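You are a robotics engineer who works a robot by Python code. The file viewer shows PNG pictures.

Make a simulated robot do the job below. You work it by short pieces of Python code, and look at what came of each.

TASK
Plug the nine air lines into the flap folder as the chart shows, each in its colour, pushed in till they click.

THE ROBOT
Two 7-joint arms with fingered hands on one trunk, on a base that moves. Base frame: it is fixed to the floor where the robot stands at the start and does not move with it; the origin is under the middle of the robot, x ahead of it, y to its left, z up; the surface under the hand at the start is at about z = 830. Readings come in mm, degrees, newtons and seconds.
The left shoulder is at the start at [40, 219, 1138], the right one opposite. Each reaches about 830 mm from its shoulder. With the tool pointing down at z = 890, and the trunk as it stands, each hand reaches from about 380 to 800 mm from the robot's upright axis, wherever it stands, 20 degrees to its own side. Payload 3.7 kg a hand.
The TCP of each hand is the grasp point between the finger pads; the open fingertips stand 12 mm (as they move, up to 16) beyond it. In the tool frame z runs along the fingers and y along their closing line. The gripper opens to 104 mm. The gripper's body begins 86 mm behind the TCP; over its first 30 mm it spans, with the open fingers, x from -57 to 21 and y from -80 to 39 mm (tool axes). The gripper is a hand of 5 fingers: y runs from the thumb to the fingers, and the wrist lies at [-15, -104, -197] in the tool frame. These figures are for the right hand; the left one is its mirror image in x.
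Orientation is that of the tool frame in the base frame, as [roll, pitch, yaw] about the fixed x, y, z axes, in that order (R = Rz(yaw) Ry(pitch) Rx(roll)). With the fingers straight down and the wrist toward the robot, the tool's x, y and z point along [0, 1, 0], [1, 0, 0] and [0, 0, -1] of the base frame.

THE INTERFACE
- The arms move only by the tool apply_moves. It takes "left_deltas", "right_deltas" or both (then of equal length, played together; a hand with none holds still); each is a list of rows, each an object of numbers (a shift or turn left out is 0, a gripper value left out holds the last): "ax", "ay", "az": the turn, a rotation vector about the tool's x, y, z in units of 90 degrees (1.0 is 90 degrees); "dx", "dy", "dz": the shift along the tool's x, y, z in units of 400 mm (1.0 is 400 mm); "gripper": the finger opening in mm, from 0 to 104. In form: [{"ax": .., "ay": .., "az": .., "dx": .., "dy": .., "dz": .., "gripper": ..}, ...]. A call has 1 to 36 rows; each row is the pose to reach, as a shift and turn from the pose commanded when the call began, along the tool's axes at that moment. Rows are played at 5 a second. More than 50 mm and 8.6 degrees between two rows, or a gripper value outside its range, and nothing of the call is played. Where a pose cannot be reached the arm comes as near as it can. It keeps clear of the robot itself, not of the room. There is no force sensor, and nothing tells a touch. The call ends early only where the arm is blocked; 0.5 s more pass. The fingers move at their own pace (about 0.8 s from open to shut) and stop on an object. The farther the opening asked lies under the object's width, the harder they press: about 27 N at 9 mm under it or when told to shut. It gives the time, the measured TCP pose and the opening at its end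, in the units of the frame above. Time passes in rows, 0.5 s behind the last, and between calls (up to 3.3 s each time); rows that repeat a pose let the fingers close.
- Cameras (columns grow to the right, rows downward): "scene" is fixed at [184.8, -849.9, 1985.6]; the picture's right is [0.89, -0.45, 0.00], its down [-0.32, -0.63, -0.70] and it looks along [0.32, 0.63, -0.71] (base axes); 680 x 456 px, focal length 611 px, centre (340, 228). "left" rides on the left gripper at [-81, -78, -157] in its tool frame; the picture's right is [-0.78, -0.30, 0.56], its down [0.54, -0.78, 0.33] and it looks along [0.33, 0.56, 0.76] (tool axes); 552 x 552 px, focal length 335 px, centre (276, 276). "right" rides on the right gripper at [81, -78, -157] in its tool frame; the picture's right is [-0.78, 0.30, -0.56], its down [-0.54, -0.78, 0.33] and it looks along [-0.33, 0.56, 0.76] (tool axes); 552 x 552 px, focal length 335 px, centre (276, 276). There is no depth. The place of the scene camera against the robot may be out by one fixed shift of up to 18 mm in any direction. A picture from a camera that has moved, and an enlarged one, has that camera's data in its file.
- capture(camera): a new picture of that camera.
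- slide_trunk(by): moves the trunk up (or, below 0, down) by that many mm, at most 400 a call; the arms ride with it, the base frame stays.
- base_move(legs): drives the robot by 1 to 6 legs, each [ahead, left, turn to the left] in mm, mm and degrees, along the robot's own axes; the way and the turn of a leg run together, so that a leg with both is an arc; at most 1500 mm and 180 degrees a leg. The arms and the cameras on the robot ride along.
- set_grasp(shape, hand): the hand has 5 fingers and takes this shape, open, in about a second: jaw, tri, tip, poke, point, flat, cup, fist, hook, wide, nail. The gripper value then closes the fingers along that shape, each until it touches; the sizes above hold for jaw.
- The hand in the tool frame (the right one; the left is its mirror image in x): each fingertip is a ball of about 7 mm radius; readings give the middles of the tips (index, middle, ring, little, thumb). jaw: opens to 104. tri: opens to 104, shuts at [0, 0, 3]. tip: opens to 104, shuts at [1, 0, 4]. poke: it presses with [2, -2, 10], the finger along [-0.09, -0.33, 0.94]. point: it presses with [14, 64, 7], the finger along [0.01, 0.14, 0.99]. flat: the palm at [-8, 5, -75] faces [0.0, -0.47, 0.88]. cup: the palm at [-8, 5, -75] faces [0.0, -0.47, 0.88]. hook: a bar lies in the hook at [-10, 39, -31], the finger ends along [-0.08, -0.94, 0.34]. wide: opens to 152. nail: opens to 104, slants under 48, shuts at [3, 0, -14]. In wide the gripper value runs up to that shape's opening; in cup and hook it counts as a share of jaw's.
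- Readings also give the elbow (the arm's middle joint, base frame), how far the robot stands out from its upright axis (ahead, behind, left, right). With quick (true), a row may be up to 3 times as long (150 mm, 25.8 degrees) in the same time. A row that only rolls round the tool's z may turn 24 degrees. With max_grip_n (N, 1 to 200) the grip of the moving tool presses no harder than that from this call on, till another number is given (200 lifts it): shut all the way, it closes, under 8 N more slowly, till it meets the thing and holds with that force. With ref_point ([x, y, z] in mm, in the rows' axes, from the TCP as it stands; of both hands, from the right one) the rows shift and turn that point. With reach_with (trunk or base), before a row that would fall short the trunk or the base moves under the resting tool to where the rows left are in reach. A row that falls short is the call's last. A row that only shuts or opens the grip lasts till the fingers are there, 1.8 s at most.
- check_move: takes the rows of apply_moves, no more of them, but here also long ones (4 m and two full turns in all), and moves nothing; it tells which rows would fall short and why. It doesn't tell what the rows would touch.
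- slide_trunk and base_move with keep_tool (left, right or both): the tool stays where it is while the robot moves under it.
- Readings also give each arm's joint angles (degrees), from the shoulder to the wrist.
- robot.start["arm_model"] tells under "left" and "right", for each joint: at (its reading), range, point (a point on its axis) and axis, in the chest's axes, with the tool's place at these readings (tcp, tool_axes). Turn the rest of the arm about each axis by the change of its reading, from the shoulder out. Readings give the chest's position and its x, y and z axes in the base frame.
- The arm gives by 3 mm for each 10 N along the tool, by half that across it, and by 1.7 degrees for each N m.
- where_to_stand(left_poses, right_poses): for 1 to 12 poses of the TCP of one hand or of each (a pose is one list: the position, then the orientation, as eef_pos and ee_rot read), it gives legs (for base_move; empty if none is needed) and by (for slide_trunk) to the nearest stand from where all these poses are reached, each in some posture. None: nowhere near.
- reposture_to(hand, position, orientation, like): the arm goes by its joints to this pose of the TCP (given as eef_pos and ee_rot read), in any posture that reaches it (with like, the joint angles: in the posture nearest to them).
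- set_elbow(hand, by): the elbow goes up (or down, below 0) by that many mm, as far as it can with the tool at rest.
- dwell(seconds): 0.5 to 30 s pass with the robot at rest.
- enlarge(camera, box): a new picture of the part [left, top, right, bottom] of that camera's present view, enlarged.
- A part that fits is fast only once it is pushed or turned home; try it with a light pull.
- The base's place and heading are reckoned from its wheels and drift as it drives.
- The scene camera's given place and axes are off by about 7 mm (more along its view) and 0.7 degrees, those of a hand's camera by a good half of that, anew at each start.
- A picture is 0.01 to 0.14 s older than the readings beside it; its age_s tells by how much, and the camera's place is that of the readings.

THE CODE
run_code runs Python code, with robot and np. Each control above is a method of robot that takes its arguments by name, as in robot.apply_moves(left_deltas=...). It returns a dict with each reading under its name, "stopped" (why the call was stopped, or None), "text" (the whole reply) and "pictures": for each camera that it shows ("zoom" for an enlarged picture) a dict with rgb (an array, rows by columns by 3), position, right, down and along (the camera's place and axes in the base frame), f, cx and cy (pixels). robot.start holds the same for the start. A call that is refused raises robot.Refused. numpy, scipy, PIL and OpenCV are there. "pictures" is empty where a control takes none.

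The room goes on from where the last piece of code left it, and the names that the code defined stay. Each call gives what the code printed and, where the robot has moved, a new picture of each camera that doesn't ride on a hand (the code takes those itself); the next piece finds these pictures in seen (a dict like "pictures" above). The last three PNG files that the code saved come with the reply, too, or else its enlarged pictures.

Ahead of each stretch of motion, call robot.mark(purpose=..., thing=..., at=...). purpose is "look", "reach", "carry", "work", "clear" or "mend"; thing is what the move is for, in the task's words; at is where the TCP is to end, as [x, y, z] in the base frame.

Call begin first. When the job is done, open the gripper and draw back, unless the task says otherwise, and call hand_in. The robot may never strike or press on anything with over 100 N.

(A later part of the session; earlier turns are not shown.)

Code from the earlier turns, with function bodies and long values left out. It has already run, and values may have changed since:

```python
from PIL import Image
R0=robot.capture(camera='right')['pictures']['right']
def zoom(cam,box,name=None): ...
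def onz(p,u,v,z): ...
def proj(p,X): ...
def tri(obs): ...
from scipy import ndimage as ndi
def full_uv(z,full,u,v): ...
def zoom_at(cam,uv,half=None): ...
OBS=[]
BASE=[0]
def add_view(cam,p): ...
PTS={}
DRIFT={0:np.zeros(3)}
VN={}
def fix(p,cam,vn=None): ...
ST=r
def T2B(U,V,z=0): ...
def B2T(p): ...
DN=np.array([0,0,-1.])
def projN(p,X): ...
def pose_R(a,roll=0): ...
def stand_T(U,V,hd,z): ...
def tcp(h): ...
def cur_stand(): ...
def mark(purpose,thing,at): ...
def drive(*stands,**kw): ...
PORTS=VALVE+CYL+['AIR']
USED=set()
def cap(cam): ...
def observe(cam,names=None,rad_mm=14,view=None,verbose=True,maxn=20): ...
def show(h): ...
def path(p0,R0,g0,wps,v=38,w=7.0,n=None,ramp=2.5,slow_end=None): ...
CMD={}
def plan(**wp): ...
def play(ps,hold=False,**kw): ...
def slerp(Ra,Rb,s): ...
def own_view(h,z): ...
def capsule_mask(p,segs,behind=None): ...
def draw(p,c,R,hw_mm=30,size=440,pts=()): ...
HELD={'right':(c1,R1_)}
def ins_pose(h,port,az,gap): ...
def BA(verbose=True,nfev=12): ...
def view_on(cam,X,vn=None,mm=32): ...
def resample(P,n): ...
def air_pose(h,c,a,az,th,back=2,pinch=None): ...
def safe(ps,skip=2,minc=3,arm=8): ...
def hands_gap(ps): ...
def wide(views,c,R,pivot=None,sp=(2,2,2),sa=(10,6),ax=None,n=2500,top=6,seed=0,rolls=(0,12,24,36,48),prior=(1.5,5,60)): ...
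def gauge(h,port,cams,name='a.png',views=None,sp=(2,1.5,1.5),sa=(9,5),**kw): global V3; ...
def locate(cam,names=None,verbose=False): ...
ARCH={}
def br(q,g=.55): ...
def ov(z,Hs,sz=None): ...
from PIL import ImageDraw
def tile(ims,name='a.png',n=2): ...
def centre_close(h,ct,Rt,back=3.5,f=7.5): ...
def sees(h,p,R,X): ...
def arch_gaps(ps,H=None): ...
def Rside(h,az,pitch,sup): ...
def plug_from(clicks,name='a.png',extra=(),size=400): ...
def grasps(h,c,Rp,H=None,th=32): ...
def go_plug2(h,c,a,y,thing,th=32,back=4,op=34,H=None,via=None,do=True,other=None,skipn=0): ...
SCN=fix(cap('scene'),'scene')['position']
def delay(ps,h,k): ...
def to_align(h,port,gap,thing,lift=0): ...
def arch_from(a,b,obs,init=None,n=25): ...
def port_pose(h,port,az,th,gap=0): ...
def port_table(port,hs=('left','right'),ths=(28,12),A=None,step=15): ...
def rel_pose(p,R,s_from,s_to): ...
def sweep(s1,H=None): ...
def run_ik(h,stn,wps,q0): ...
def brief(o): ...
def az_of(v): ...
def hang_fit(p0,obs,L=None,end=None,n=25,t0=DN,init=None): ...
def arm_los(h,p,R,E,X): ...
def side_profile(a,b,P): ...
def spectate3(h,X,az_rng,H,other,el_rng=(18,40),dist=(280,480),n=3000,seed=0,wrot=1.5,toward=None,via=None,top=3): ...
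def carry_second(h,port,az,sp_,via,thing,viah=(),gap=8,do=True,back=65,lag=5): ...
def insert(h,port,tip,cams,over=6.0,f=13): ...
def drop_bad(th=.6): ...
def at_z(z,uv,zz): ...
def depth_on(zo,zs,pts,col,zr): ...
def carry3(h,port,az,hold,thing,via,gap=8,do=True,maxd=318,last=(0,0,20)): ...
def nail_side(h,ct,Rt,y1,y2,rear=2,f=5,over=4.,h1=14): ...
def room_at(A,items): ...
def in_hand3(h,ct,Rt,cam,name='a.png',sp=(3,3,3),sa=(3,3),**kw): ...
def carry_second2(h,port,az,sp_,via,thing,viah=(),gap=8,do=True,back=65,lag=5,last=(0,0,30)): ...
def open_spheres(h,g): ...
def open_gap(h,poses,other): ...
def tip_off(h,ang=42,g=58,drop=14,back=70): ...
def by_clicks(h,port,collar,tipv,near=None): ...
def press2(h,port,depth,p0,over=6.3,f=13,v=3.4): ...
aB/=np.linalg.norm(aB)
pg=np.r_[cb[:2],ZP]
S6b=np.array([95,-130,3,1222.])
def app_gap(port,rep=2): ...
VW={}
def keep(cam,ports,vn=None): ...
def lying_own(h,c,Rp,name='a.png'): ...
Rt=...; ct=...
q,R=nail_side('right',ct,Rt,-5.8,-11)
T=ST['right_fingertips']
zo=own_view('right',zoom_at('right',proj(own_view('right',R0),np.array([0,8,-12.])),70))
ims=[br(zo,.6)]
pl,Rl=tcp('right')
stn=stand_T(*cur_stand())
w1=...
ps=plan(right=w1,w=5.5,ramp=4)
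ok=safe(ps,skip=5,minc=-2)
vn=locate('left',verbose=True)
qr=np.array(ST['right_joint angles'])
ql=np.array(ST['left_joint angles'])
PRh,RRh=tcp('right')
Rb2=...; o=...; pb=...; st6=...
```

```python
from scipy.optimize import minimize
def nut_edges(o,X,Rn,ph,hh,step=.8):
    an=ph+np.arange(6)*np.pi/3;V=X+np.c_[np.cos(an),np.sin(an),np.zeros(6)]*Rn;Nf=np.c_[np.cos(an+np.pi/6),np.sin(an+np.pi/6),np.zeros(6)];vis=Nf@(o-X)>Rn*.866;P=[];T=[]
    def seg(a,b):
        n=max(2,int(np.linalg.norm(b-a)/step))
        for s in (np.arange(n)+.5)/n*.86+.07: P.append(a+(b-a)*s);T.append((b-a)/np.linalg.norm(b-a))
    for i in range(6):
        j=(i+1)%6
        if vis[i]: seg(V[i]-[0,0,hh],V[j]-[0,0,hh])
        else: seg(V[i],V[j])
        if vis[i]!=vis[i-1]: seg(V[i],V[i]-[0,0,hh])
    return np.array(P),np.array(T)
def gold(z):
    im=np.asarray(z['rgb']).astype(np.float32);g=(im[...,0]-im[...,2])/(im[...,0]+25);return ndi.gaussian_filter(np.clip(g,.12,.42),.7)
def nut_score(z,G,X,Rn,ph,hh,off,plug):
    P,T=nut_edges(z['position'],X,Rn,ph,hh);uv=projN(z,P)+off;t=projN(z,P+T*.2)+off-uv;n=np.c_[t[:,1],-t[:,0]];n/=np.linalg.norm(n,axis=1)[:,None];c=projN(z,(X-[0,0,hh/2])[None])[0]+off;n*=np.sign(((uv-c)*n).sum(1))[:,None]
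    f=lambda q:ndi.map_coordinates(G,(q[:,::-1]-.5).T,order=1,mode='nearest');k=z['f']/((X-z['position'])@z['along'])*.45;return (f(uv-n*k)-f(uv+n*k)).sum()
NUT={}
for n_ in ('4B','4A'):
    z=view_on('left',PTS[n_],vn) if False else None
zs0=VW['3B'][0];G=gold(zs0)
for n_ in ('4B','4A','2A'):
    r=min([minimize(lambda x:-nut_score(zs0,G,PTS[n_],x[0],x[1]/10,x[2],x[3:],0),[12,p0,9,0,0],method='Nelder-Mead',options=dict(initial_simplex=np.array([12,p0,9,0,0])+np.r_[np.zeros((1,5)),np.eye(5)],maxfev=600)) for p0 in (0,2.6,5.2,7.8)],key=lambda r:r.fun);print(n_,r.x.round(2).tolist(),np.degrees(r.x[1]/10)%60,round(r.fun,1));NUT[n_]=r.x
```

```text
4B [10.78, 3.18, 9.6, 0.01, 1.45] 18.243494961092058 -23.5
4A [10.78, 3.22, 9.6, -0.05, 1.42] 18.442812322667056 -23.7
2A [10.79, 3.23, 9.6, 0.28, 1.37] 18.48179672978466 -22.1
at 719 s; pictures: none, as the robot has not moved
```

```python
def nut_off(z,port):
    G=gold(z);X=PTS[port]-[0,0,.85];best=None
    for u in np.arange(-12,12.1,1.5):
        for v in np.arange(-12,12.1,1.5):
            s_=nut_score(z,G,X,10.78,.3194,9.6,np.array([u,v]),0)
            if best is None or s_>best[0]: best=(s_,u,v)
    r=minimize(lambda x:-nut_score(z,G,X,10.78,.3194,9.6,x,0),best[1:],method='Nelder-Mead',options=dict(initial_simplex=np.array(best[1:])+np.r_[np.zeros((1,2)),np.eye(2)*.7],maxfev=120));return r.x,-r.fun
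def fine_gap(port,views,ims=None):
    vs=[]
    for z in views:
        off,s_=nut_off(z,port);z=dict(z,cx=z['cx']+off[0],cy=z['cy']+off[1],slack=.05);z['mask']=capsule_mask(z,[(PTS[port]-[0,0,4.5],PTS[port]-[0,0,14],4)]);vs.append(z)
    fs=wide(vs,PTS[port]+[0,0,13.3],pose_R(DN),pivot=PTS[port]-[0,0,5],sp=(1.2,.4,.4),sa=(1.2,1.2),n=1400,top=4,prior=(2,2,60));c,Rp,sc,off=fs[0]
    print(port,'front',[B2T(f[0]+f[1][:,0]*13-PTS[port]).round(2).tolist() for f in fs[:3]],'tilt',np.degrees(B2T(Rp[:,0]*100)[:2]/100).round(1),np.round(sc))
    if ims is not None: ims+=[draw(z,c+o,Rp,24,size=330) for z,o in zip(vs,off)]
    return (c+Rp[:,0]*13-PTS[port])[2]
ims=[]
for n_ in ('3B','3A','2B'): fine_gap(n_,VW['3B'] if n_!='3A' else [VW['3B'][0],VW['3B'][2]],ims)
tile(ims,'a.png',4)
```

```text
3B front [[0.28, 0.48, 0.35], [0.26, 0.29, 0.42], [0.22, 0.13, 0.37]] tilt [-0.7 -0.7] [81. 49. 59.]
3A front [[-0.37, -0.16, 0.51], [-0.38, -0.17, 0.52], [-0.02, -0.5, 0.63]] tilt [ 0.4 -0.3] [78. 75.]
2B front [[-0.13, -0.1, -0.09], [-0.15, -0.13, -0.09], [-0.09, -0.03, -0.14]] tilt [1.4 0.2] [50. 70. 75.]
at 719 s; pictures: a.png
```

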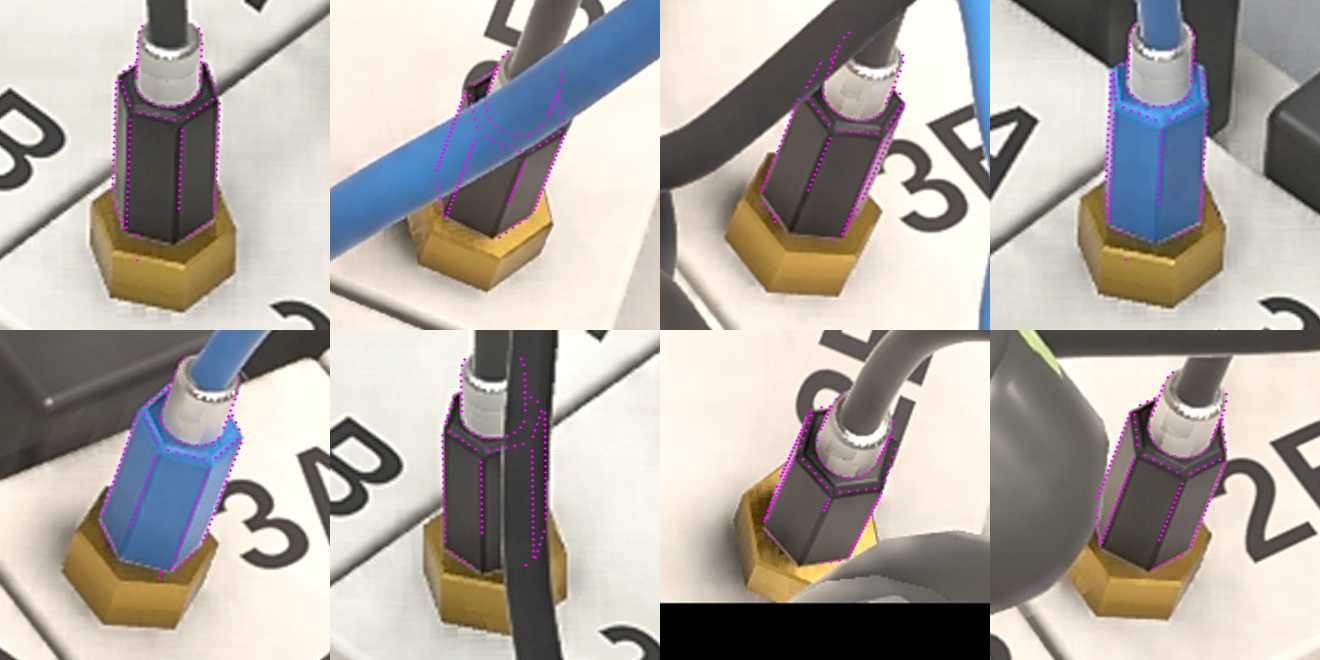

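```python
S6b=np.array([88,-55,0,1224.]);print(sweep(S6b[:3]));mark('carry','blue air line 4A-L1',rel_pose(PRh,RRh,cur_stand(),S6b)[0])
drive(S6b[:3]);CMD.clear();show('left');show('right');print(ST['right_fingertips'])
observe('left');observe('right');l=cap('left');r_=cap('right');tile([br(l,.8),br(r_,.8)],'a.png',2)
```

```text
sweep room/arch/forearm {'left': [275, 180, 264], 'right': [219, 474, 362]}
180
legs [[39.3, 334.5, -38.1]] -> [  86.1  -45.9    0.9 1225.6]
left t 721.5 tcp [ 624.9  136.4 1226. ] gap 34.6 q [  88.   27.  -40.   42.  108. -108.   -8.] elbow [ 410.5  306.2 1229.3] chest z 1225.6
right t 721.5 tcp [ 555.9 -487.7 1540.4] gap 8.6 q [ 106.   52.  -12.   74.   59. -102.   73.] elbow [ 319.2 -511.  1296.7] chest z 1225.6
[[3.8, 7.7, -13.5], [-9.4, -2.8, -56.7], [-24.1, -5.1, -64.1], [-36.5, -6.6, -69.5], [1.4, -16.9, -14.3]]
left []
right [('4A', (0.3, 1.2))]
at 726 s; pictures: scene, a.png
```

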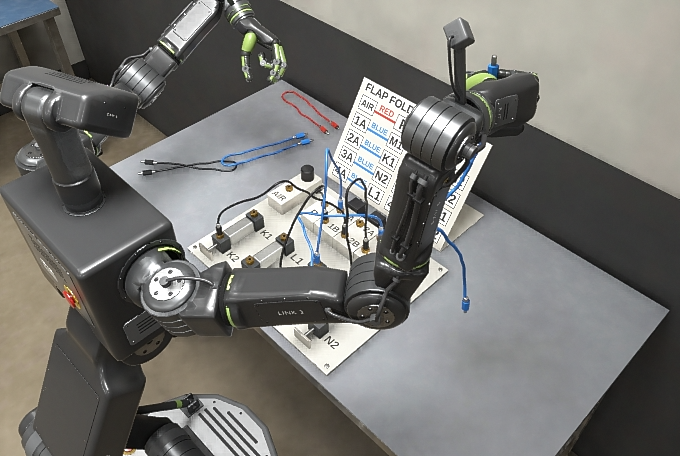

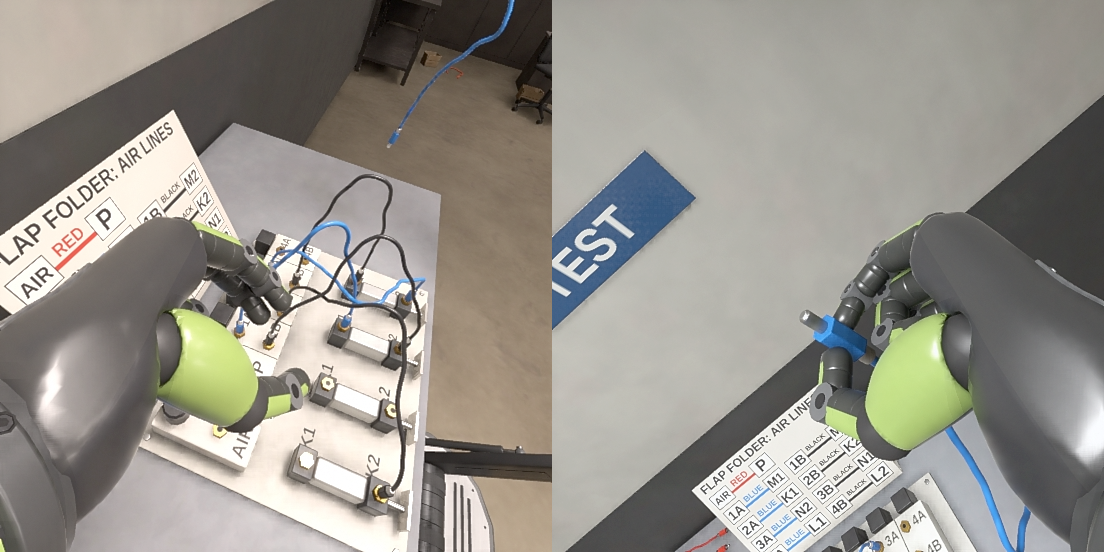

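```python
s=cap('scene');l=cap('left');sf=fix(s,'scene');lf=fix(l,'left');X,e=tri([(sf,466,306),(lf,394,138)]);print(B2T(X-tcp('right')[0]),e)
zl=fix(dict(zoom('left',[220,160,500,440]),base=BASE[0]),'left');zz=fix(dict(zoom('scene',[200,135,420,345]),base=BASE[0]),'scene')
def ovc(z,sc=1.5):
    im=br(z,.7);im=im.resize((int(im.width*sc),int(im.height*sc)),Image.BICUBIC);d=ImageDraw.Draw(im)
    for (k,A_),c_ in zip(ARCH.items(),('magenta','lime','red','yellow','cyan','orange','white','purple','pink')):
        for u,v in projN(z,A_[::2])*sc: d.ellipse([u-1.5,v-1.5,u+1.5,v+1.5],fill=c_)
    for n_ in PORTS:
        if n_ not in USED: u,v=proj(z,PTS[n_])*sc;d.line([u-4,v,u+4,v],fill='red');d.line([u,v-4,u,v+4],fill='red')
    return im
tile([ovc(zl,1.35),ovc(zz,1.25)],'a.png',2)
```

```text
[   7.4  -42.5 -484.5] [1.6, 1.6]
at 727 s; pictures: a.png
```

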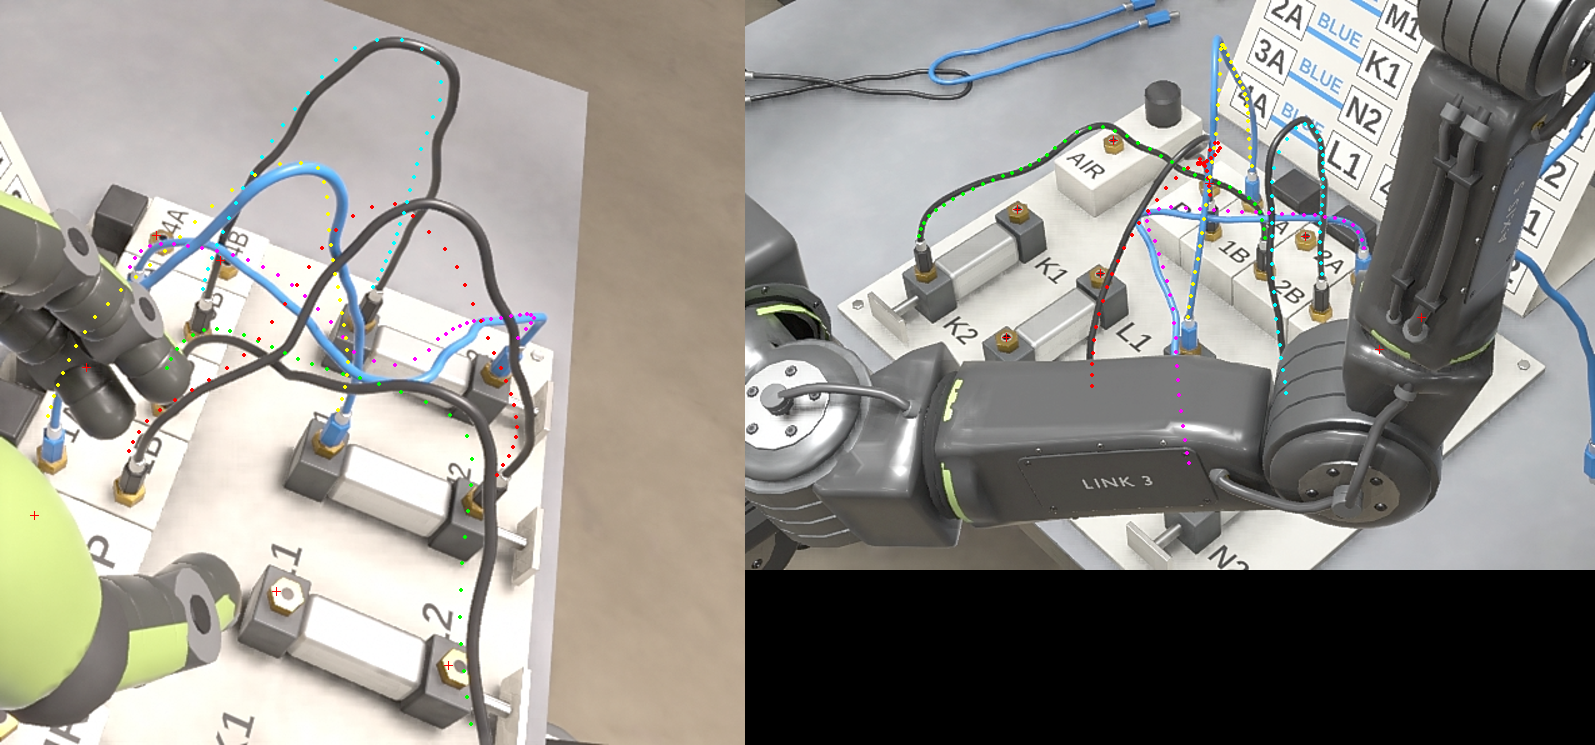

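```python
cl={'L1':(288/1.35,593.5/1.35),'L2':(460/1.35,666/1.35)};d=np.mean([PTS[k]-onz(zl,*uv,PTS[k][2]) for k,uv in cl.items()],0);print(B2T(d));DRIFT[BASE[0]][:2]+=d[:2]
observe('left'); observe('right'); BA(); print(cur_stand())
zl=fix(dict(zoom('left',[220,160,500,440]),base=BASE[0]),'left');lf=fix(cap('left'),'left');zz=fix(dict(zoom('scene',[200,135,420,345]),base=BASE[0]),'scene')
L_=lambda P:np.array(P,float)/1.35;S_=lambda P:(np.array(P,float)-[745,0])/1.25
ARCH['1B']=arch_from('M2','1B',[(zl,L_([(512,470),(528,440),(518,350),(495,280),(470,222),(430,203),(385,220),(340,265),(305,310),(280,355),(220,380),(170,412),(140,450)])),(zz,S_([(1091,350),(1100,295),(1125,230),(1160,175),(1190,145),(1207,138)]))],init=[ARCH['1B']])
ARCH['1A']=arch_from('M1','1A',[(zl,L_([(347,405),(357,360),(350,300),(335,250),(340,205),(325,175),(295,168),(260,180),(215,225),(165,272)])),(zl,L_([(55,420),(58,385)])),(zz,S_([(1190,315),(1200,230),(1212,140),(1213,70),(1218,40),(1232,70),(1248,110),(1252,165)]))],init=[ARCH['1A']])
ARCH['3B']=arch_from('N1','3B',[(zl,L_([(378,288),(405,245),(433,195),(438,140),(453,90),(440,55),(395,41),(350,58),(310,95),(290,140),(250,185),(222,240),(208,295)])),(zz,S_([(1283,345),(1275,280),(1270,210),(1272,160),(1285,132),(1305,120),(1320,140),(1324,200),(1322,275)]))],init=[ARCH['3B']])
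ARCH['2B']=arch_from('K2','2B',[(zl,L_([(486,740),(474,640),(482,550),(490,470),(478,420),(440,393),(370,388),(300,378),(260,352),(220,338),(190,348)])),(zz,S_([(921,235),(930,205),(970,180),(1030,162),(1070,138),(1103,124),(1140,143),(1190,170),(1240,195),(1260,225)]))],init=[ARCH['2B']])
ARCH['3A']=arch_from('N2','3A',[(zl,L_([(512,355),(543,322),(520,320),(480,328),(450,352),(425,375),(385,382),(345,368),(305,320),(270,280),(220,250),(180,240),(150,252)])),(zz,S_([(1177,350),(1170,300),(1152,262),(1138,225),(1150,213),(1220,217),(1300,219),(1345,222),(1363,240)]))],init=[ARCH['3A']])
tile([ovc(zl,1.35),ovc(zz,1.25)],'a.png',2)
```

```text
[7.  2.2 0. ]
left []
right [('4A', (-2.2, -1.8))]
BA cost 338.4 n 1949 h [882.5 882.5 827.8] {'scene': [-13.12, 0.96, -8.14, -0.5, -0.23, -0.13], 'left': [0.09, -1.63, -1.06, 0.31, 0.13, -0.06], 'right': [-4.0, -1.31, 2.1, -0.12, 0.14, 0.4]} drift [5.49, -2.44, -0.27] last vn [[0.0, -0.0, 0.0, 0.0, -0.0, -0.0], [0.0, -0.0, -0.0, -0.0, -0.0, -0.0]] maxres 2.1
[  88.6  -46.     0.8 1225.6]
M2 1B cost [46] [[432, -133, 959], [448, -129, 995], [469, -126, 1030], [492, -127, 1063], [519, -131, 1094], [554, -135, 1107], [579, -114, 1087], [590, -89, 1056], [602, -70, 1024], [626, -59, 992], [643, -50, 957]]
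M1 1A cost [48] [[543, -138, 959], [555, -134, 998], [571, -126, 1035], [587, -117, 1072], [598, -109, 1111], [624, -92, 1135], [646, -74, 1110], [662, -68, 1073], [680, -61, 1036], [695, -53, 999], [705, -46, 959]]
N1 3B cost [70] [[535, -254, 960], [536, -248, 1001], [541, -237, 1041], [551, -224, 1080], [560, -213, 1119], [587, -205, 1146], [620, -202, 1124], [632, -199, 1084], [641, -195, 1043], [649, -190, 1002], [652, -188, 960]]
K2 2B cost [45] [[435, 92, 956], [447, 70, 989], [464, 43, 1013], [478, 13, 1036], [489, -17, 1062], [513, -39, 1085], [549, -44, 1069], [574, -58, 1040], [598, -79, 1015], [622, -100, 991], [642, -113, 957]]
N2 3A cost [3559] [[453, -234, 951], [495, -214, 974], [536, -204, 1005], [572, -189, 1036], [549, -149, 1043], [512, -121, 1030], [507, -137, 984], [520, -156, 943], [572, -165, 952], [623, -176, 970], [675, -183, 962]]
at 727 s; pictures: a.png
```

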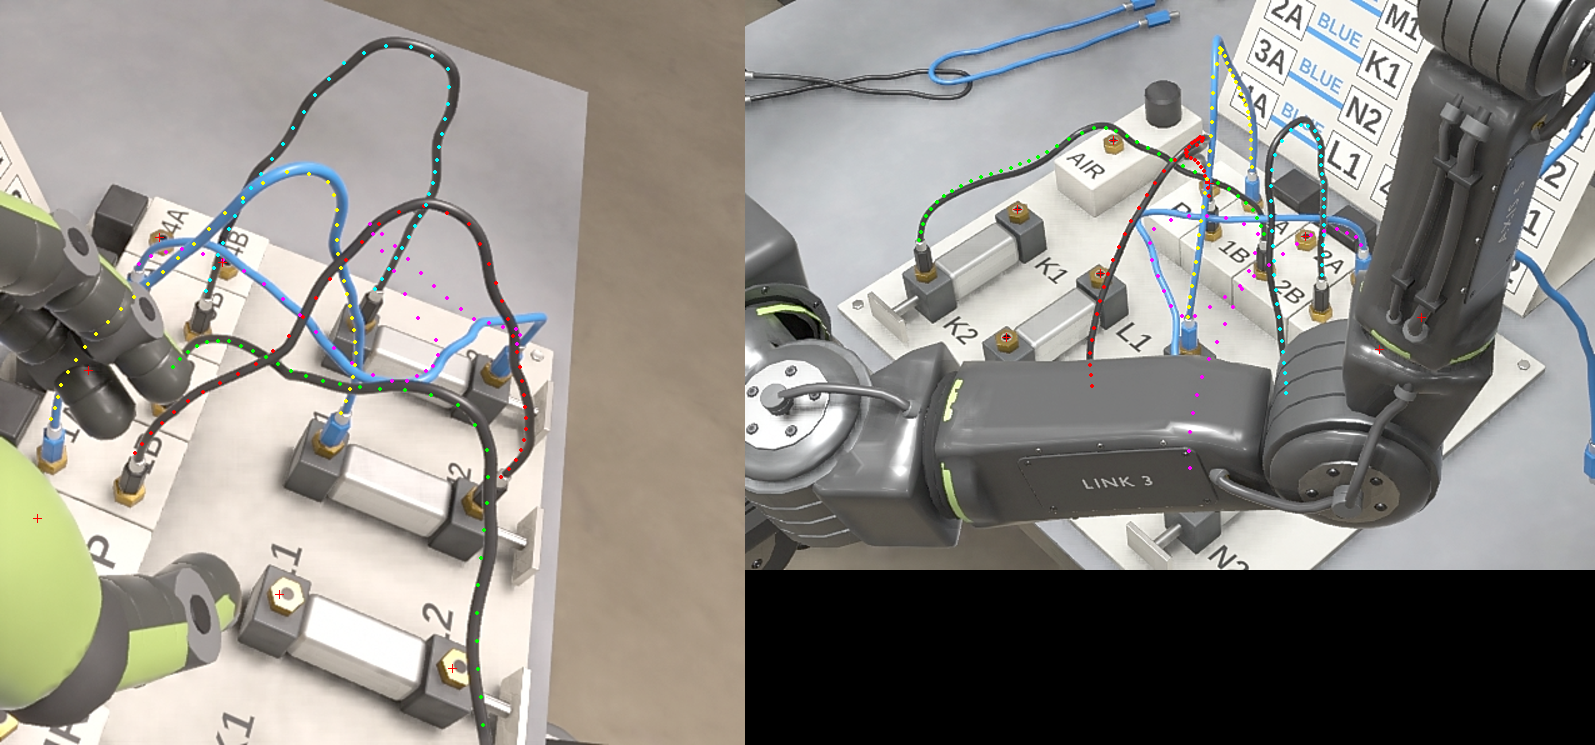

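```python
full=cap('left');vi=add_view('left',full)
for k,uv in cl.items(): OBS.append((vi,k,np.array(full_uv(zl,full,*uv)),0.3))
BA();drop_bad();BA();print(cur_stand())
zl=fix(dict(zoom('left',[220,160,500,440]),base=BASE[0]),'left',VN.get(vi))
old=np.array([T2B(*a) for a in [[426,-255,918],[432,-244,958],[457,-212,982],[486,-177,1000],[507,-138,1021],[532,-100,1023],[571,-120,1015],[608,-149,1005],[649,-167,987],[688,-180,960],[707,-188,918]]])
ARCH['3A']=arch_from('N2','3A',[(zl,L_([(512,355),(543,322),(520,320),(480,328),(450,352),(425,375),(385,382),(345,368),(305,320),(270,280),(220,250),(180,240),(150,252)])),(zz,S_([(1177,350),(1170,300),(1152,262),(1138,225),(1150,213),(1220,217),(1300,219),(1345,222),(1363,240)]))],init=[old])
tile([ovc(zl,1.35),ovc(zz,1.25)],'a.png',2)
port_table('L1',hs=('left',),ths=(30,),step=10)
```

```text
BA cost 339.9 n 1953 h [882.6 882.6 827.8] {'scene': [-13.09, 0.97, -8.16, -0.5, -0.24, -0.13], 'left': [0.09, -1.63, -1.06, 0.31, 0.13, -0.06], 'right': [-3.99, -1.31, 2.09, -0.12, 0.14, 0.4]} drift [6.47, 5.16, -0.88] last vn [[-0.1, -0.1, -0.1, -0.0, 0.0, 0.0], [0.3, 0.2, -0.0, 0.0, -0.0, 0.0]] maxres 2.1
dropped views []
BA cost 339.9 n 1953 h [882.6 882.6 827.8] {'scene': [-13.09, 0.97, -8.16, -0.5, -0.24, -0.13], 'left': [0.09, -1.63, -1.06, 0.31, 0.13, -0.06], 'right': [-3.99, -1.31, 2.09, -0.12, 0.14, 0.4]} drift [6.47, 5.16, -0.88] last vn [[-0.1, -0.1, -0.1, -0.0, 0.0, 0.0], [0.3, 0.2, -0.0, 0.0, -0.0, 0.0]] maxres 2.1
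[  91.9  -39.1    0.2 1225.6]
N2 3A cost [143] [[431, -241, 954], [452, -216, 977], [476, -188, 991], [495, -155, 1004], [510, -120, 1017], [535, -93, 1016], [568, -108, 1001], [597, -136, 998], [628, -159, 991], [662, -177, 978], [692, -186, 955]]
L1 left 30 -210:3 -200:14 -190:12 -180:12 -170:19 -160:31 -150:45 -140:40 -130:34 -120:28 -110:14 -100:-2 -90:-20 -80:-34 -70:-31 -60:-17 -50:-3 -40:8 -30:18 -20:8 -10:1 0:-9 10:-24
at 727 s; pictures: a.png
```

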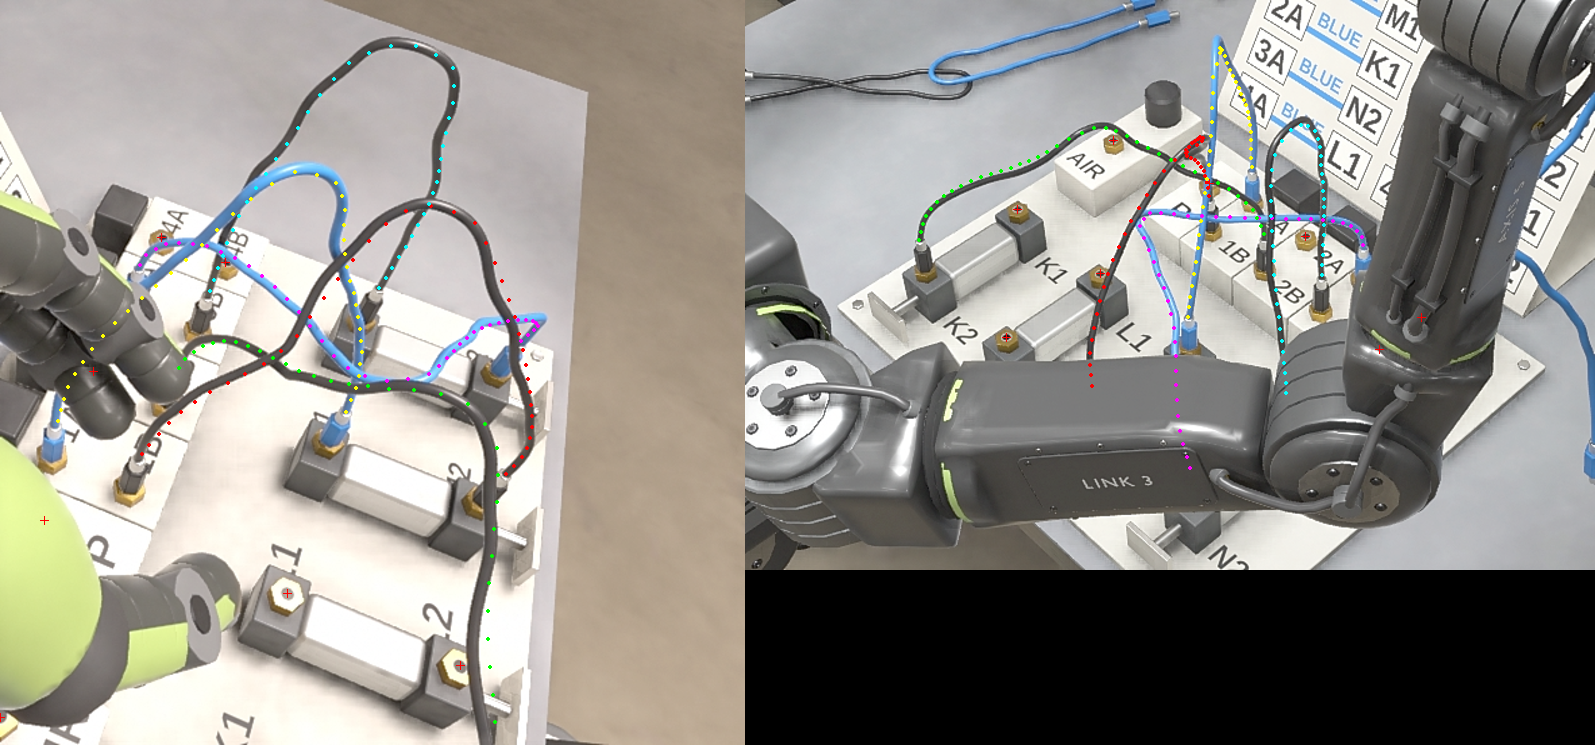

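```python
stn=stand_T(*cur_stand());pr_,Rr_=tcp('right');Rx=Rside('right',68,8,0);PH=T2B(555,68,1580)
wR=[(T2B(580,-340,1665),slerp(Rr_,Rx,.4),0,26),(T2B(575,-200,1700),slerp(Rr_,Rx,.8),0,28),(T2B(565,-40,1700),Rx,0,28),(T2B(557,55,1650),Rx,0,22),(PH,Rx,0,20)]
print(brief(run_ik('right',stn,[w[:2] for w in wR],ST['right_joint angles'])))
pR=path(pr_,Rr_,0,wR,ramp=6.5);Rpre=port_pose('left','L1',-143,32)[1];pre=T2B(650,88,1105)
pLf=path(*tcp('left'),34,[(pre,Rpre,34,14)]);ps=delay({'right':pR,'left':pLf},'left',len(pR)-len(pLf));ok=safe(ps);hg=hands_gap(ps);print(hg,arch_gaps(ps))
Ar=np.array([q+R@(Rr_.T@T2B(7,-42,0))+[0,0,-512] for q,R,_ in ps['right']]);cl=[int(np.linalg.norm(Ar[:,None]-A_[None],axis=2).min()) for A_ in ARCH.values()];print('A to arches',cl)
if ok and hg>30 and min(cl)>25: mark('carry','blue air line 4A-L1',PH);play(ps);print(ST['right_fingertips']);tile([br(cap('left'),.8),br(cap('right'),.8)],'a.png',2)
```

```text
[49,12,E1409] [28,17,E1428] [16,22,E1432] [2,19,E1403] [-1,20,E1350]
right 34 rows {'table': 678, 'board': 649, 'chart': 601, 'wall': 462, 'plugs': 610} arm 367 q [110.  -3. -34.  83.  38. -89. 121.] elbow [ 424. -238. 1351.] margin 13 max j2 51
left 34 rows {'table': 285, 'board': 199, 'chart': 222, 'wall': 324, 'plugs': 215} arm 252 q [ 74.  28. -44.  58.  99. -92. -14.] elbow [ 414.  310. 1162.] margin 7 max j2 27
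258 {}
A to arches [140, 81, 84, 59, 41]
right t 734.9 tcp [ 554.4   66.2 1579.9] gap 8.6 q [114.   3. -40.  84.  45. -85. 125.] elbow [ 414.3 -262.7 1365.1] chest z 1224.0
   err [-0.6 -1.8 -0.1] [-0.1 -0.1  0.1]
left t 734.9 tcp [ 649.    88.8 1106.7] gap 34.6 q [ 74.  27. -43.  60.  98. -93. -13.] elbow [ 412.1  309.6 1159.9] chest z 1224.0
   err [-1.   0.8  1.7] [ 0.   0.1 -0.2]
[[3.8, 7.7, -13.5], [-9.4, -2.8, -56.7], [-24.1, -5.1, -64.1], [-36.5, -6.6, -69.5], [1.4, -16.9, -14.3]]
at 735 s; pictures: scene, a.png
```

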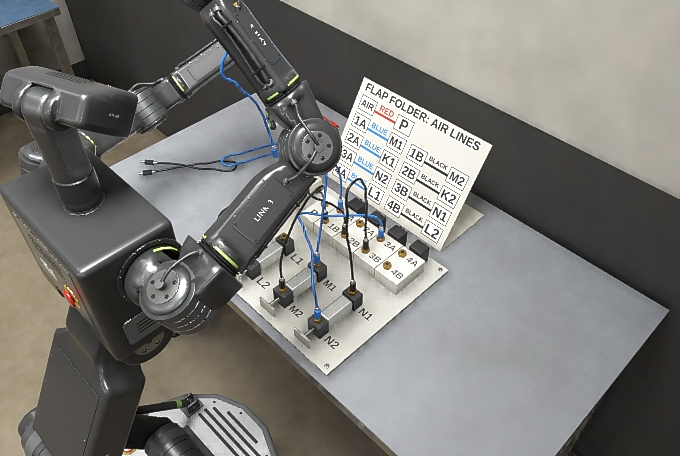

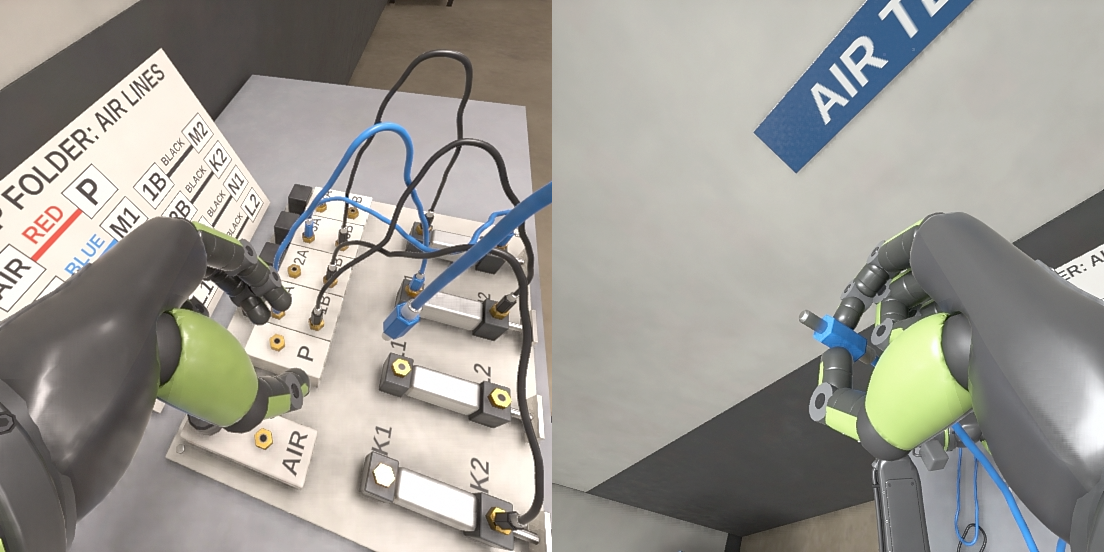

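```python
observe('left');BA()
for i in range(2): l=cap('left')
s=cap('scene');za=zoom('scene',[240,128,310,175]);zb=zoom('left',[355,275,447,367]);tile([br(za,.7),br(zb,.7)],'a.png',2)
```

```text
left [('2A', (0.9, -1.4)), ('4B', (1.3, -1.1)), ('P', (0.4, -1.7)), ('L1', (0.4, -1.0)), ('L2', (0.5, -0.4)), ('AIR', (-0.1, -2.1))]
BA cost 342.8 n 1965 h [882.6 882.6 827.8] {'scene': [-13.1, 0.97, -8.14, -0.5, -0.24, -0.13], 'left': [0.09, -1.63, -1.05, 0.31, 0.13, -0.06], 'right': [-3.99, -1.31, 2.08, -0.12, 0.14, 0.39]} drift [6.91, 2.96, -0.58] last vn [[0.4, 0.3, -0.0, 0.0, -0.1, 0.0], [0.0, 0.4, -0.8, 0.1, 0.0, 0.1]] maxres 2.1
at 735 s; pictures: a.png
```

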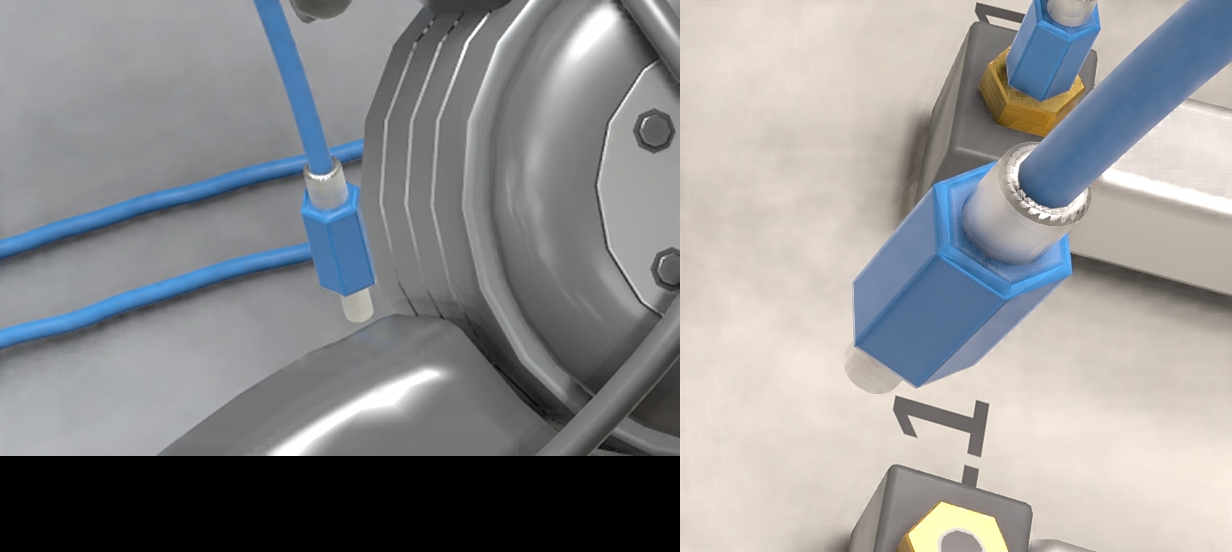

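```python
cA,RA=plug_from([('scene',za,(325,185),(338,245)),('left',zb,(1030-680,205),(958-680,282))])
s=cap('scene');l=cap('left');r_=cap('right');sf=fix(s,'scene');lf=fix(l,'left');rf=fix(r_,'right');pr_,Rr_=tcp('right');p0=pr_+Rr_@np.array([-19,-4,-12.])
Hq=hang_fit(p0,[(sf,[(229,48),(223,62),(223,75),(240,88),(256,105),(267,125),(272,142)]),(lf,[(420,303),(460,262),(505,222),(548,188)]),(rf,[(408,428),(432,460),(460,505),(482,545)])],end=cA-RA[:,0]*23,init=np.array([p0,p0+T2B(-10,10,-150),p0+T2B(-40,30,-240),p0+T2B(0,0,-350),cA-RA[:,0]*23]))
ys=grasps('left',cA,RA,resample(Hq,80));tile([ov(sf,[Hq]),ov(lf,[resample(Hq,80)])],'b.png',2)
```

```text
clicks [0.0, 0.0] [0.3, 0.3] len 19.3
plug [ 580.4   44.  1090.1] axis [0.13, -0.01, -0.99] score [78. 94.]
cost 14 [[544, 54, 1562], [541, 49, 1522], [537, 48, 1482], [528, 53, 1443], [517, 59, 1404], [502, 66, 1368], [493, 76, 1330], [512, 75, 1296], [532, 62, 1264], [548, 47, 1230], [558, 38, 1192], [568, 40, 1153], [577, 44, 1114]]
0 az -47 reach 14 hands 236 hose (12, 8) room 194 {}
1 az -107 reach 29 hands 245 hose (12, 19) room 190 {}
2 az -167 reach 33 hands 245 hose (13, 8) room 189 {}
at 735 s; pictures: a.png, b.png
```

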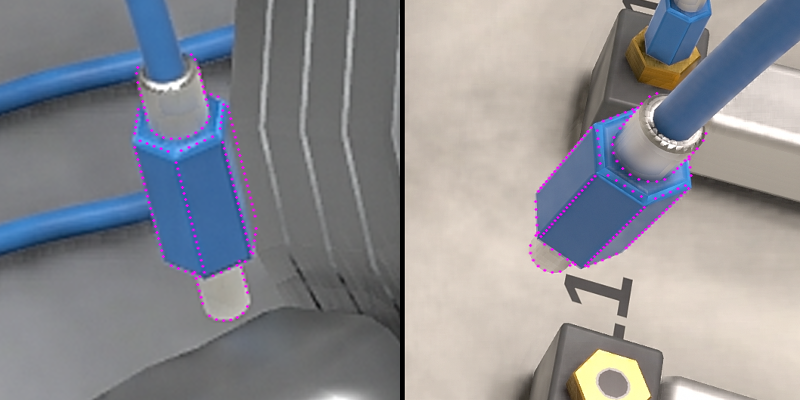

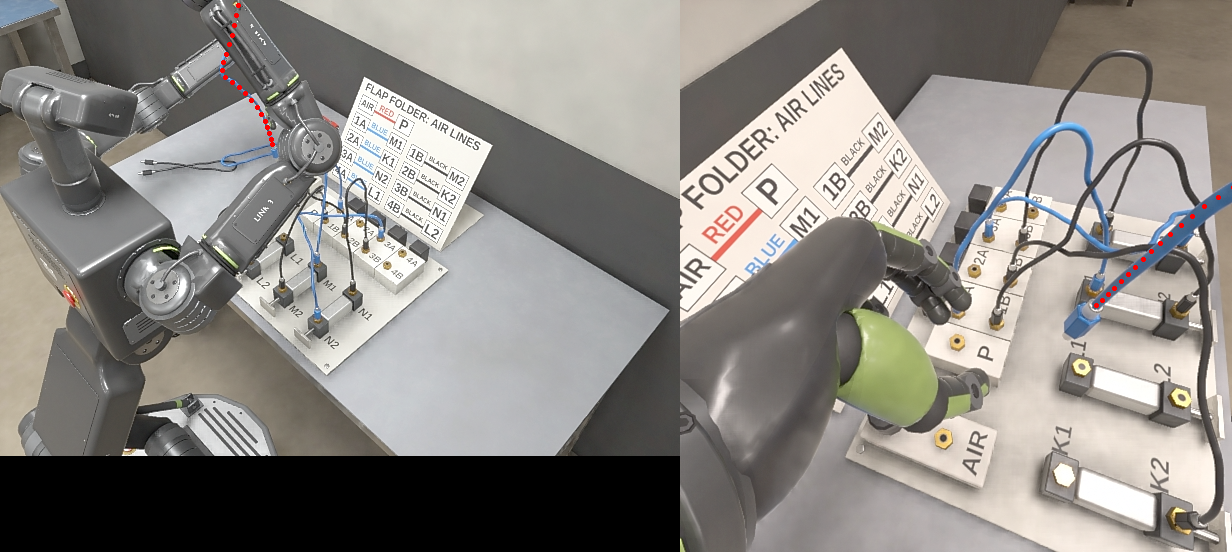

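```python
p,R,ps=go_plug2('left',cA,RA[:,0],ys[1],'lower plug of the blue line 4A-L1',H=resample(Hq,80),back=4.5)
p,R=tcp('left');ct,Rt=in_hand3('left',R.T@(cA-p),R.T@RA,'scene')
```

```text
left 12 rows {'table': 277, 'board': 201, 'chart': 228, 'wall': 340, 'plugs': 204} arm 223 q [ 55.  45. -41. 115.  69. -67.  47.] elbow [ 332.  391. 1105.] margin 23 max j2 49
hands 245 {} [81, 76, 67, 60, 51, 41, 32, 26, 20, 14, 12, 12]
left t 737.9 tcp [ 579.7   44.6 1097.4] gap 34.6 q [ 56.  46. -42. 116.  68. -66.  48.] elbow [ 329.3  390.3 1109.1] chest z 1224.6
   err [-0.2 -1.1  0.2] [-0.  -0.2  0.2]
own [3.2 1.2 6.5] [102.] other [-0.1 -1.2  6.2] [70.] -> [3.  1.  6.1] theta 32.0 ay 0.5 | back 4.2 off-axis -1.0 side 1.0
at 738 s; pictures: scene, a.png
```

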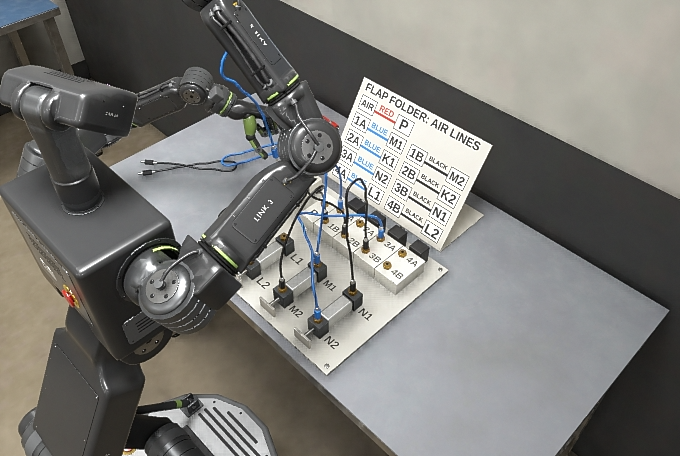

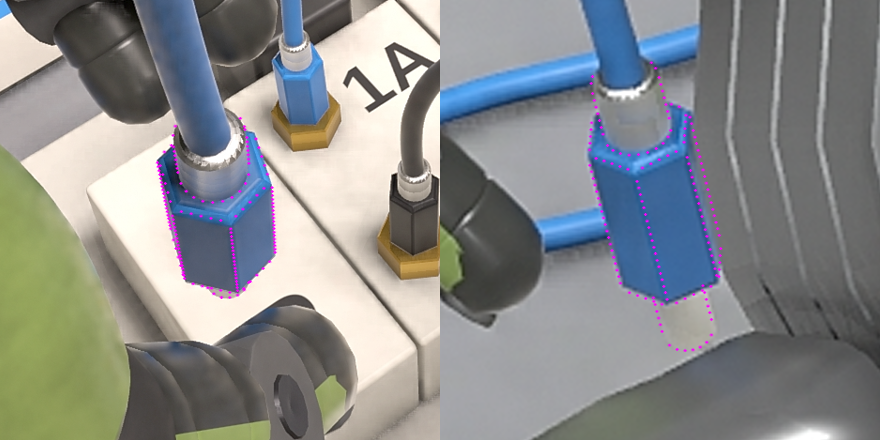

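```python
c,Rp=centre_close('left',ct,Rt,back=4.5)
p,R=tcp('left');ct,Rt=in_hand3('left',R.T@(c-p),R.T@Rp,'scene',sp=(2,2,2),sa=(7,5),ax=np.array([0,1.,0]),rolls=(0,-15,15,30));HELD['left']=(ct,Rt)
pI,RI=ins_pose('left','L1',-145,8);X=PTS['L1']+[0,0,8];g=np.random.default_rng(0);out=[];qr=np.array(ST['right_joint angles']);stn=stand_T(*cur_stand())
print('scene los past arches',[int(np.linalg.norm(np.cross(A_-X,(SCN-X)/np.linalg.norm(SCN-X)),axis=1).min()) for A_ in ARCH.values()])
while len(out)<70:
    q=T2B(570+g.normal()*45,-40+g.normal()*40,1380+g.normal()*15);az,pt=g.uniform(35,85),g.uniform(5,45);Rq=Rside('right',az,pt,g.uniform(-8,8));d=np.linalg.norm(q-pI)
    if not 445<d<470: continue
    o=run_ik('right',stn,[(q,Rq)],qr);E=T2B(*o[-1][4]);L=arm_los('right',q,Rq,E,X);v=sees('right',q,Rq,X)
    out.append((min(o[-1][2],20)+min(L,25)+8*v[2]-99*(o[-1][3]>2),B2T(q).round(),round(az),round(pt),v,L,brief(o),q,Rq))
out.sort(key=lambda a:-a[0])
for o in out[:8]: print(o[:7])
```

```text
left t 739.6 tcp [ 580.7   46.  1095.7] gap 8.6 q [ 56.  46. -42. 115.  68. -66.  48.] elbow [ 329.3  390.3 1109.1] chest z 1224.6
[-7.3, 8.7, 4.1] [8.8, 10.3, 4.2] [0.1, -12.6, 3.1]
own [0.4 1.5 5.5] [43.] other [ 1.8 -0.4  5.8] [60.] -> [0.4 1.3 5.3] theta 24.2 ay 5.3 | back 2.3 off-axis 0.6 side 1.3
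scene los past arches [42, 104, 8, 79, 135]
(np.float64(37.03568396945661), array([ 533.,  -79., 1382.]), 71, 8, (array([503., 557.]), 630, False), 24, '[34,13,E1175]')
(np.int64(34), array([ 557.,  -37., 1367.]), 82, 10, (array([520., 504.]), 615, np.False_), 14, '[28,24,E1166]')
(np.int64(29), array([ 586.,  -54., 1385.]), 66, 8, (array([559., 640.]), 614, False), 9, '[30,21,E1187]')
(np.int64(29), array([ 572.,  -90., 1376.]), 72, 24, (array([393., 556.]), 643, False), 9, '[34,26,E1211]')
(np.int64(23), array([ 608.,  -44., 1375.]), 65, 13, (array([533., 669.]), 605, False), 3, '[28,26,E1194]')
(np.int64(14), array([ 582.,  -41., 1378.]), 64, 10, (array([542., 553.]), 618, False), -6, '[26,22,E1202]')
(np.int64(14), array([ 548.,  -36., 1369.]), 84, 22, (array([437., 483.]), 636, np.False_), -6, '[26,27,E1206]')
(np.float64(12.104321193288001), array([ 512.,  -24., 1386.]), 75, 14, (array([499., 558.]), 632, False), -3, '[27,15,E1206]')
at 740 s; pictures: scene, a.png
```

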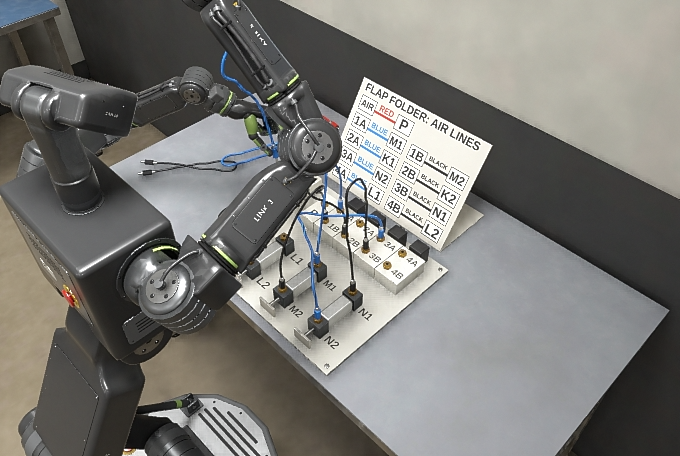

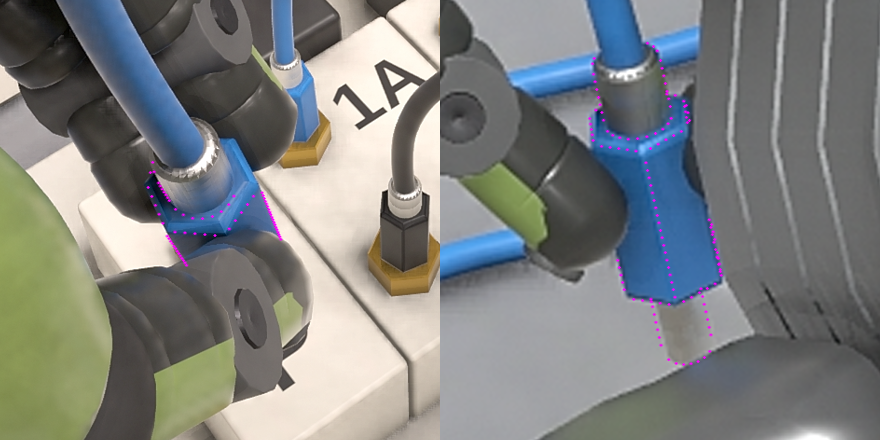

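```python
hold=(T2B(548,-58,1380),Rside('right',74,8,0));o=run_ik('right',stn,[hold],qr);print(brief(o),arm_los('right',*hold,T2B(*o[-1][4]),X))
ps=carry3('left','L1',-145,hold,'lower plug of the blue line 4A-L1',[(T2B(560,12,1000),.75)],do=True,maxd=492,last=(4,4,22))
tip,Rp=gauge('left','L1',('left','scene'),sp=(2.5,2.5,2.5),sa=(10,6))
```

```text
[31,17,E1173] 20
left 12 rows {'table': 104, 'board': 52, 'chart': 237, 'wall': 440, 'plugs': 61} arm 143 q [ 50.  33. -57.  98.  73. -66.  17.] elbow [ 350.  333. 1057.] margin 29 max j2 45
right 12 rows {'table': 507, 'board': 453, 'chart': 471, 'wall': 479, 'plugs': 406} arm 235 q [ 76.  31. -33. 126.  48. -77. 124.] elbow [ 408. -415. 1174.] margin 17 max j2 30
224 {'l:2B': (28, 4), 'l:1B': (30, 3)} {'3A': 102, '2B': 76, '1B': 92, '1A': 119, '3B': 205} 484 459
left t 743.5 tcp [539.9 -15.3 924. ] gap 8.1 q [ 51.  33. -58.  99.  73. -65.  17.] elbow [ 348.8  334.4 1060.5] chest z 1225.8
   err [ 1.4 -0.6  1.3] [ 0.  -0.2  0.3]
right t 743.5 tcp [ 547.7  -56.9 1381. ] gap 8.6 q [ 78.  32. -35. 127.  48. -76. 126.] elbow [ 401.3 -419.9 1186.4] chest z 1225.8
   err [-0.3  1.1  1. ] [-0.1  0.3 -0.4]
[-8.9, 7.3, 4.8] [0.5, -12.7, 2.9] [3.8, 7.7, -13.5] [1.4, -16.9, -14.3]
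left sees ['2A'] corr [-0.06, -0.52, 0.06, -0.06, -0.0, -0.06] maxres px 0.0
tip-port (U,V,z) [-2.85, 4.05, 7.82] tilt [-6.   5.8] score [52. 52.] in hand [ 1.6 -0.9  7. ] theta 24.3 ay -3.1
   others [([-2.8, 4.1, 7.7], 103), ([-2.8, 4.1, 7.6], 103), ([-3.1, 3.7, 7.9], 93)]
at 743 s; pictures: scene, a.png
```

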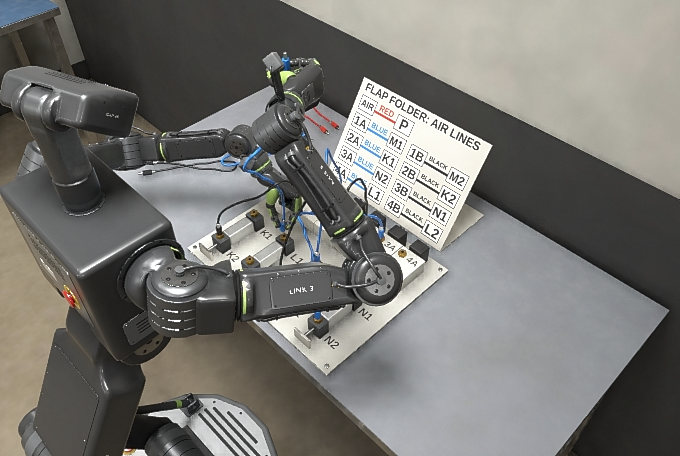

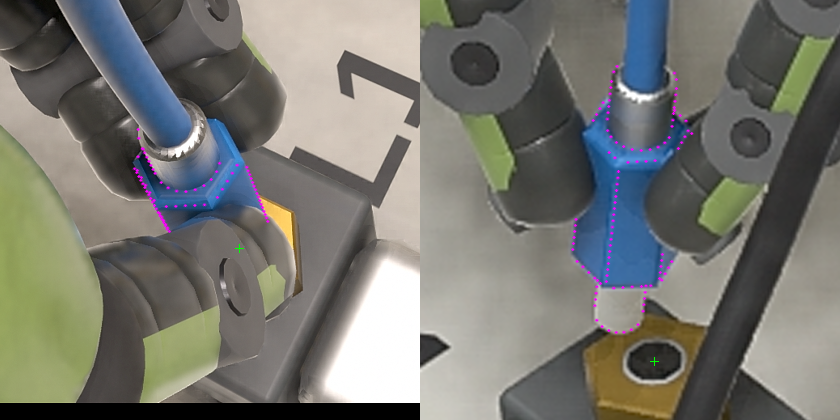

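```python
to_align('left','L1',4,'lower plug of the blue line 4A-L1 into L1')
tip,Rp=gauge('left','L1',('left','scene'),sp=(1.5,1.5,1.5),sa=(4,3))
```

```text
left 2 rows {'table': 104, 'board': 51, 'chart': 238, 'wall': 457, 'plugs': 63} arm 130 q [ 45.  36. -56. 102.  72. -56.  13.] elbow [ 329.  349. 1048.] margin 41 max j2 36
237 {'l:2B': (39, 4)}
left t 744.4 tcp [538.3 -15.6 919.9] gap 8.1 q [ 45.  36. -56. 103.  72. -57.  14.] elbow [ 325.5  352.1 1048.4] chest z 1225.8
   err [-1.   0.3 -0.7] [-0.  -0.1 -0. ]
left sees ['2A', '4B'] corr [-0.68, -0.25, -0.15, -0.07, 0.09, -0.07] maxres px 0.0
tip-port (U,V,z) [-0.33, 1.14, 3.8] tilt [-0.1  0.1] score [50. 50.] in hand [ 2.3 -0.9  6.1] theta 24.3 ay -3.3
   others [([-0.3, 1.1, 3.8], 100), ([-0.9, 0.3, 4.3], 91), ([-0.6, 0.7, 4.0], 90)]
at 745 s; pictures: scene, a.png
```

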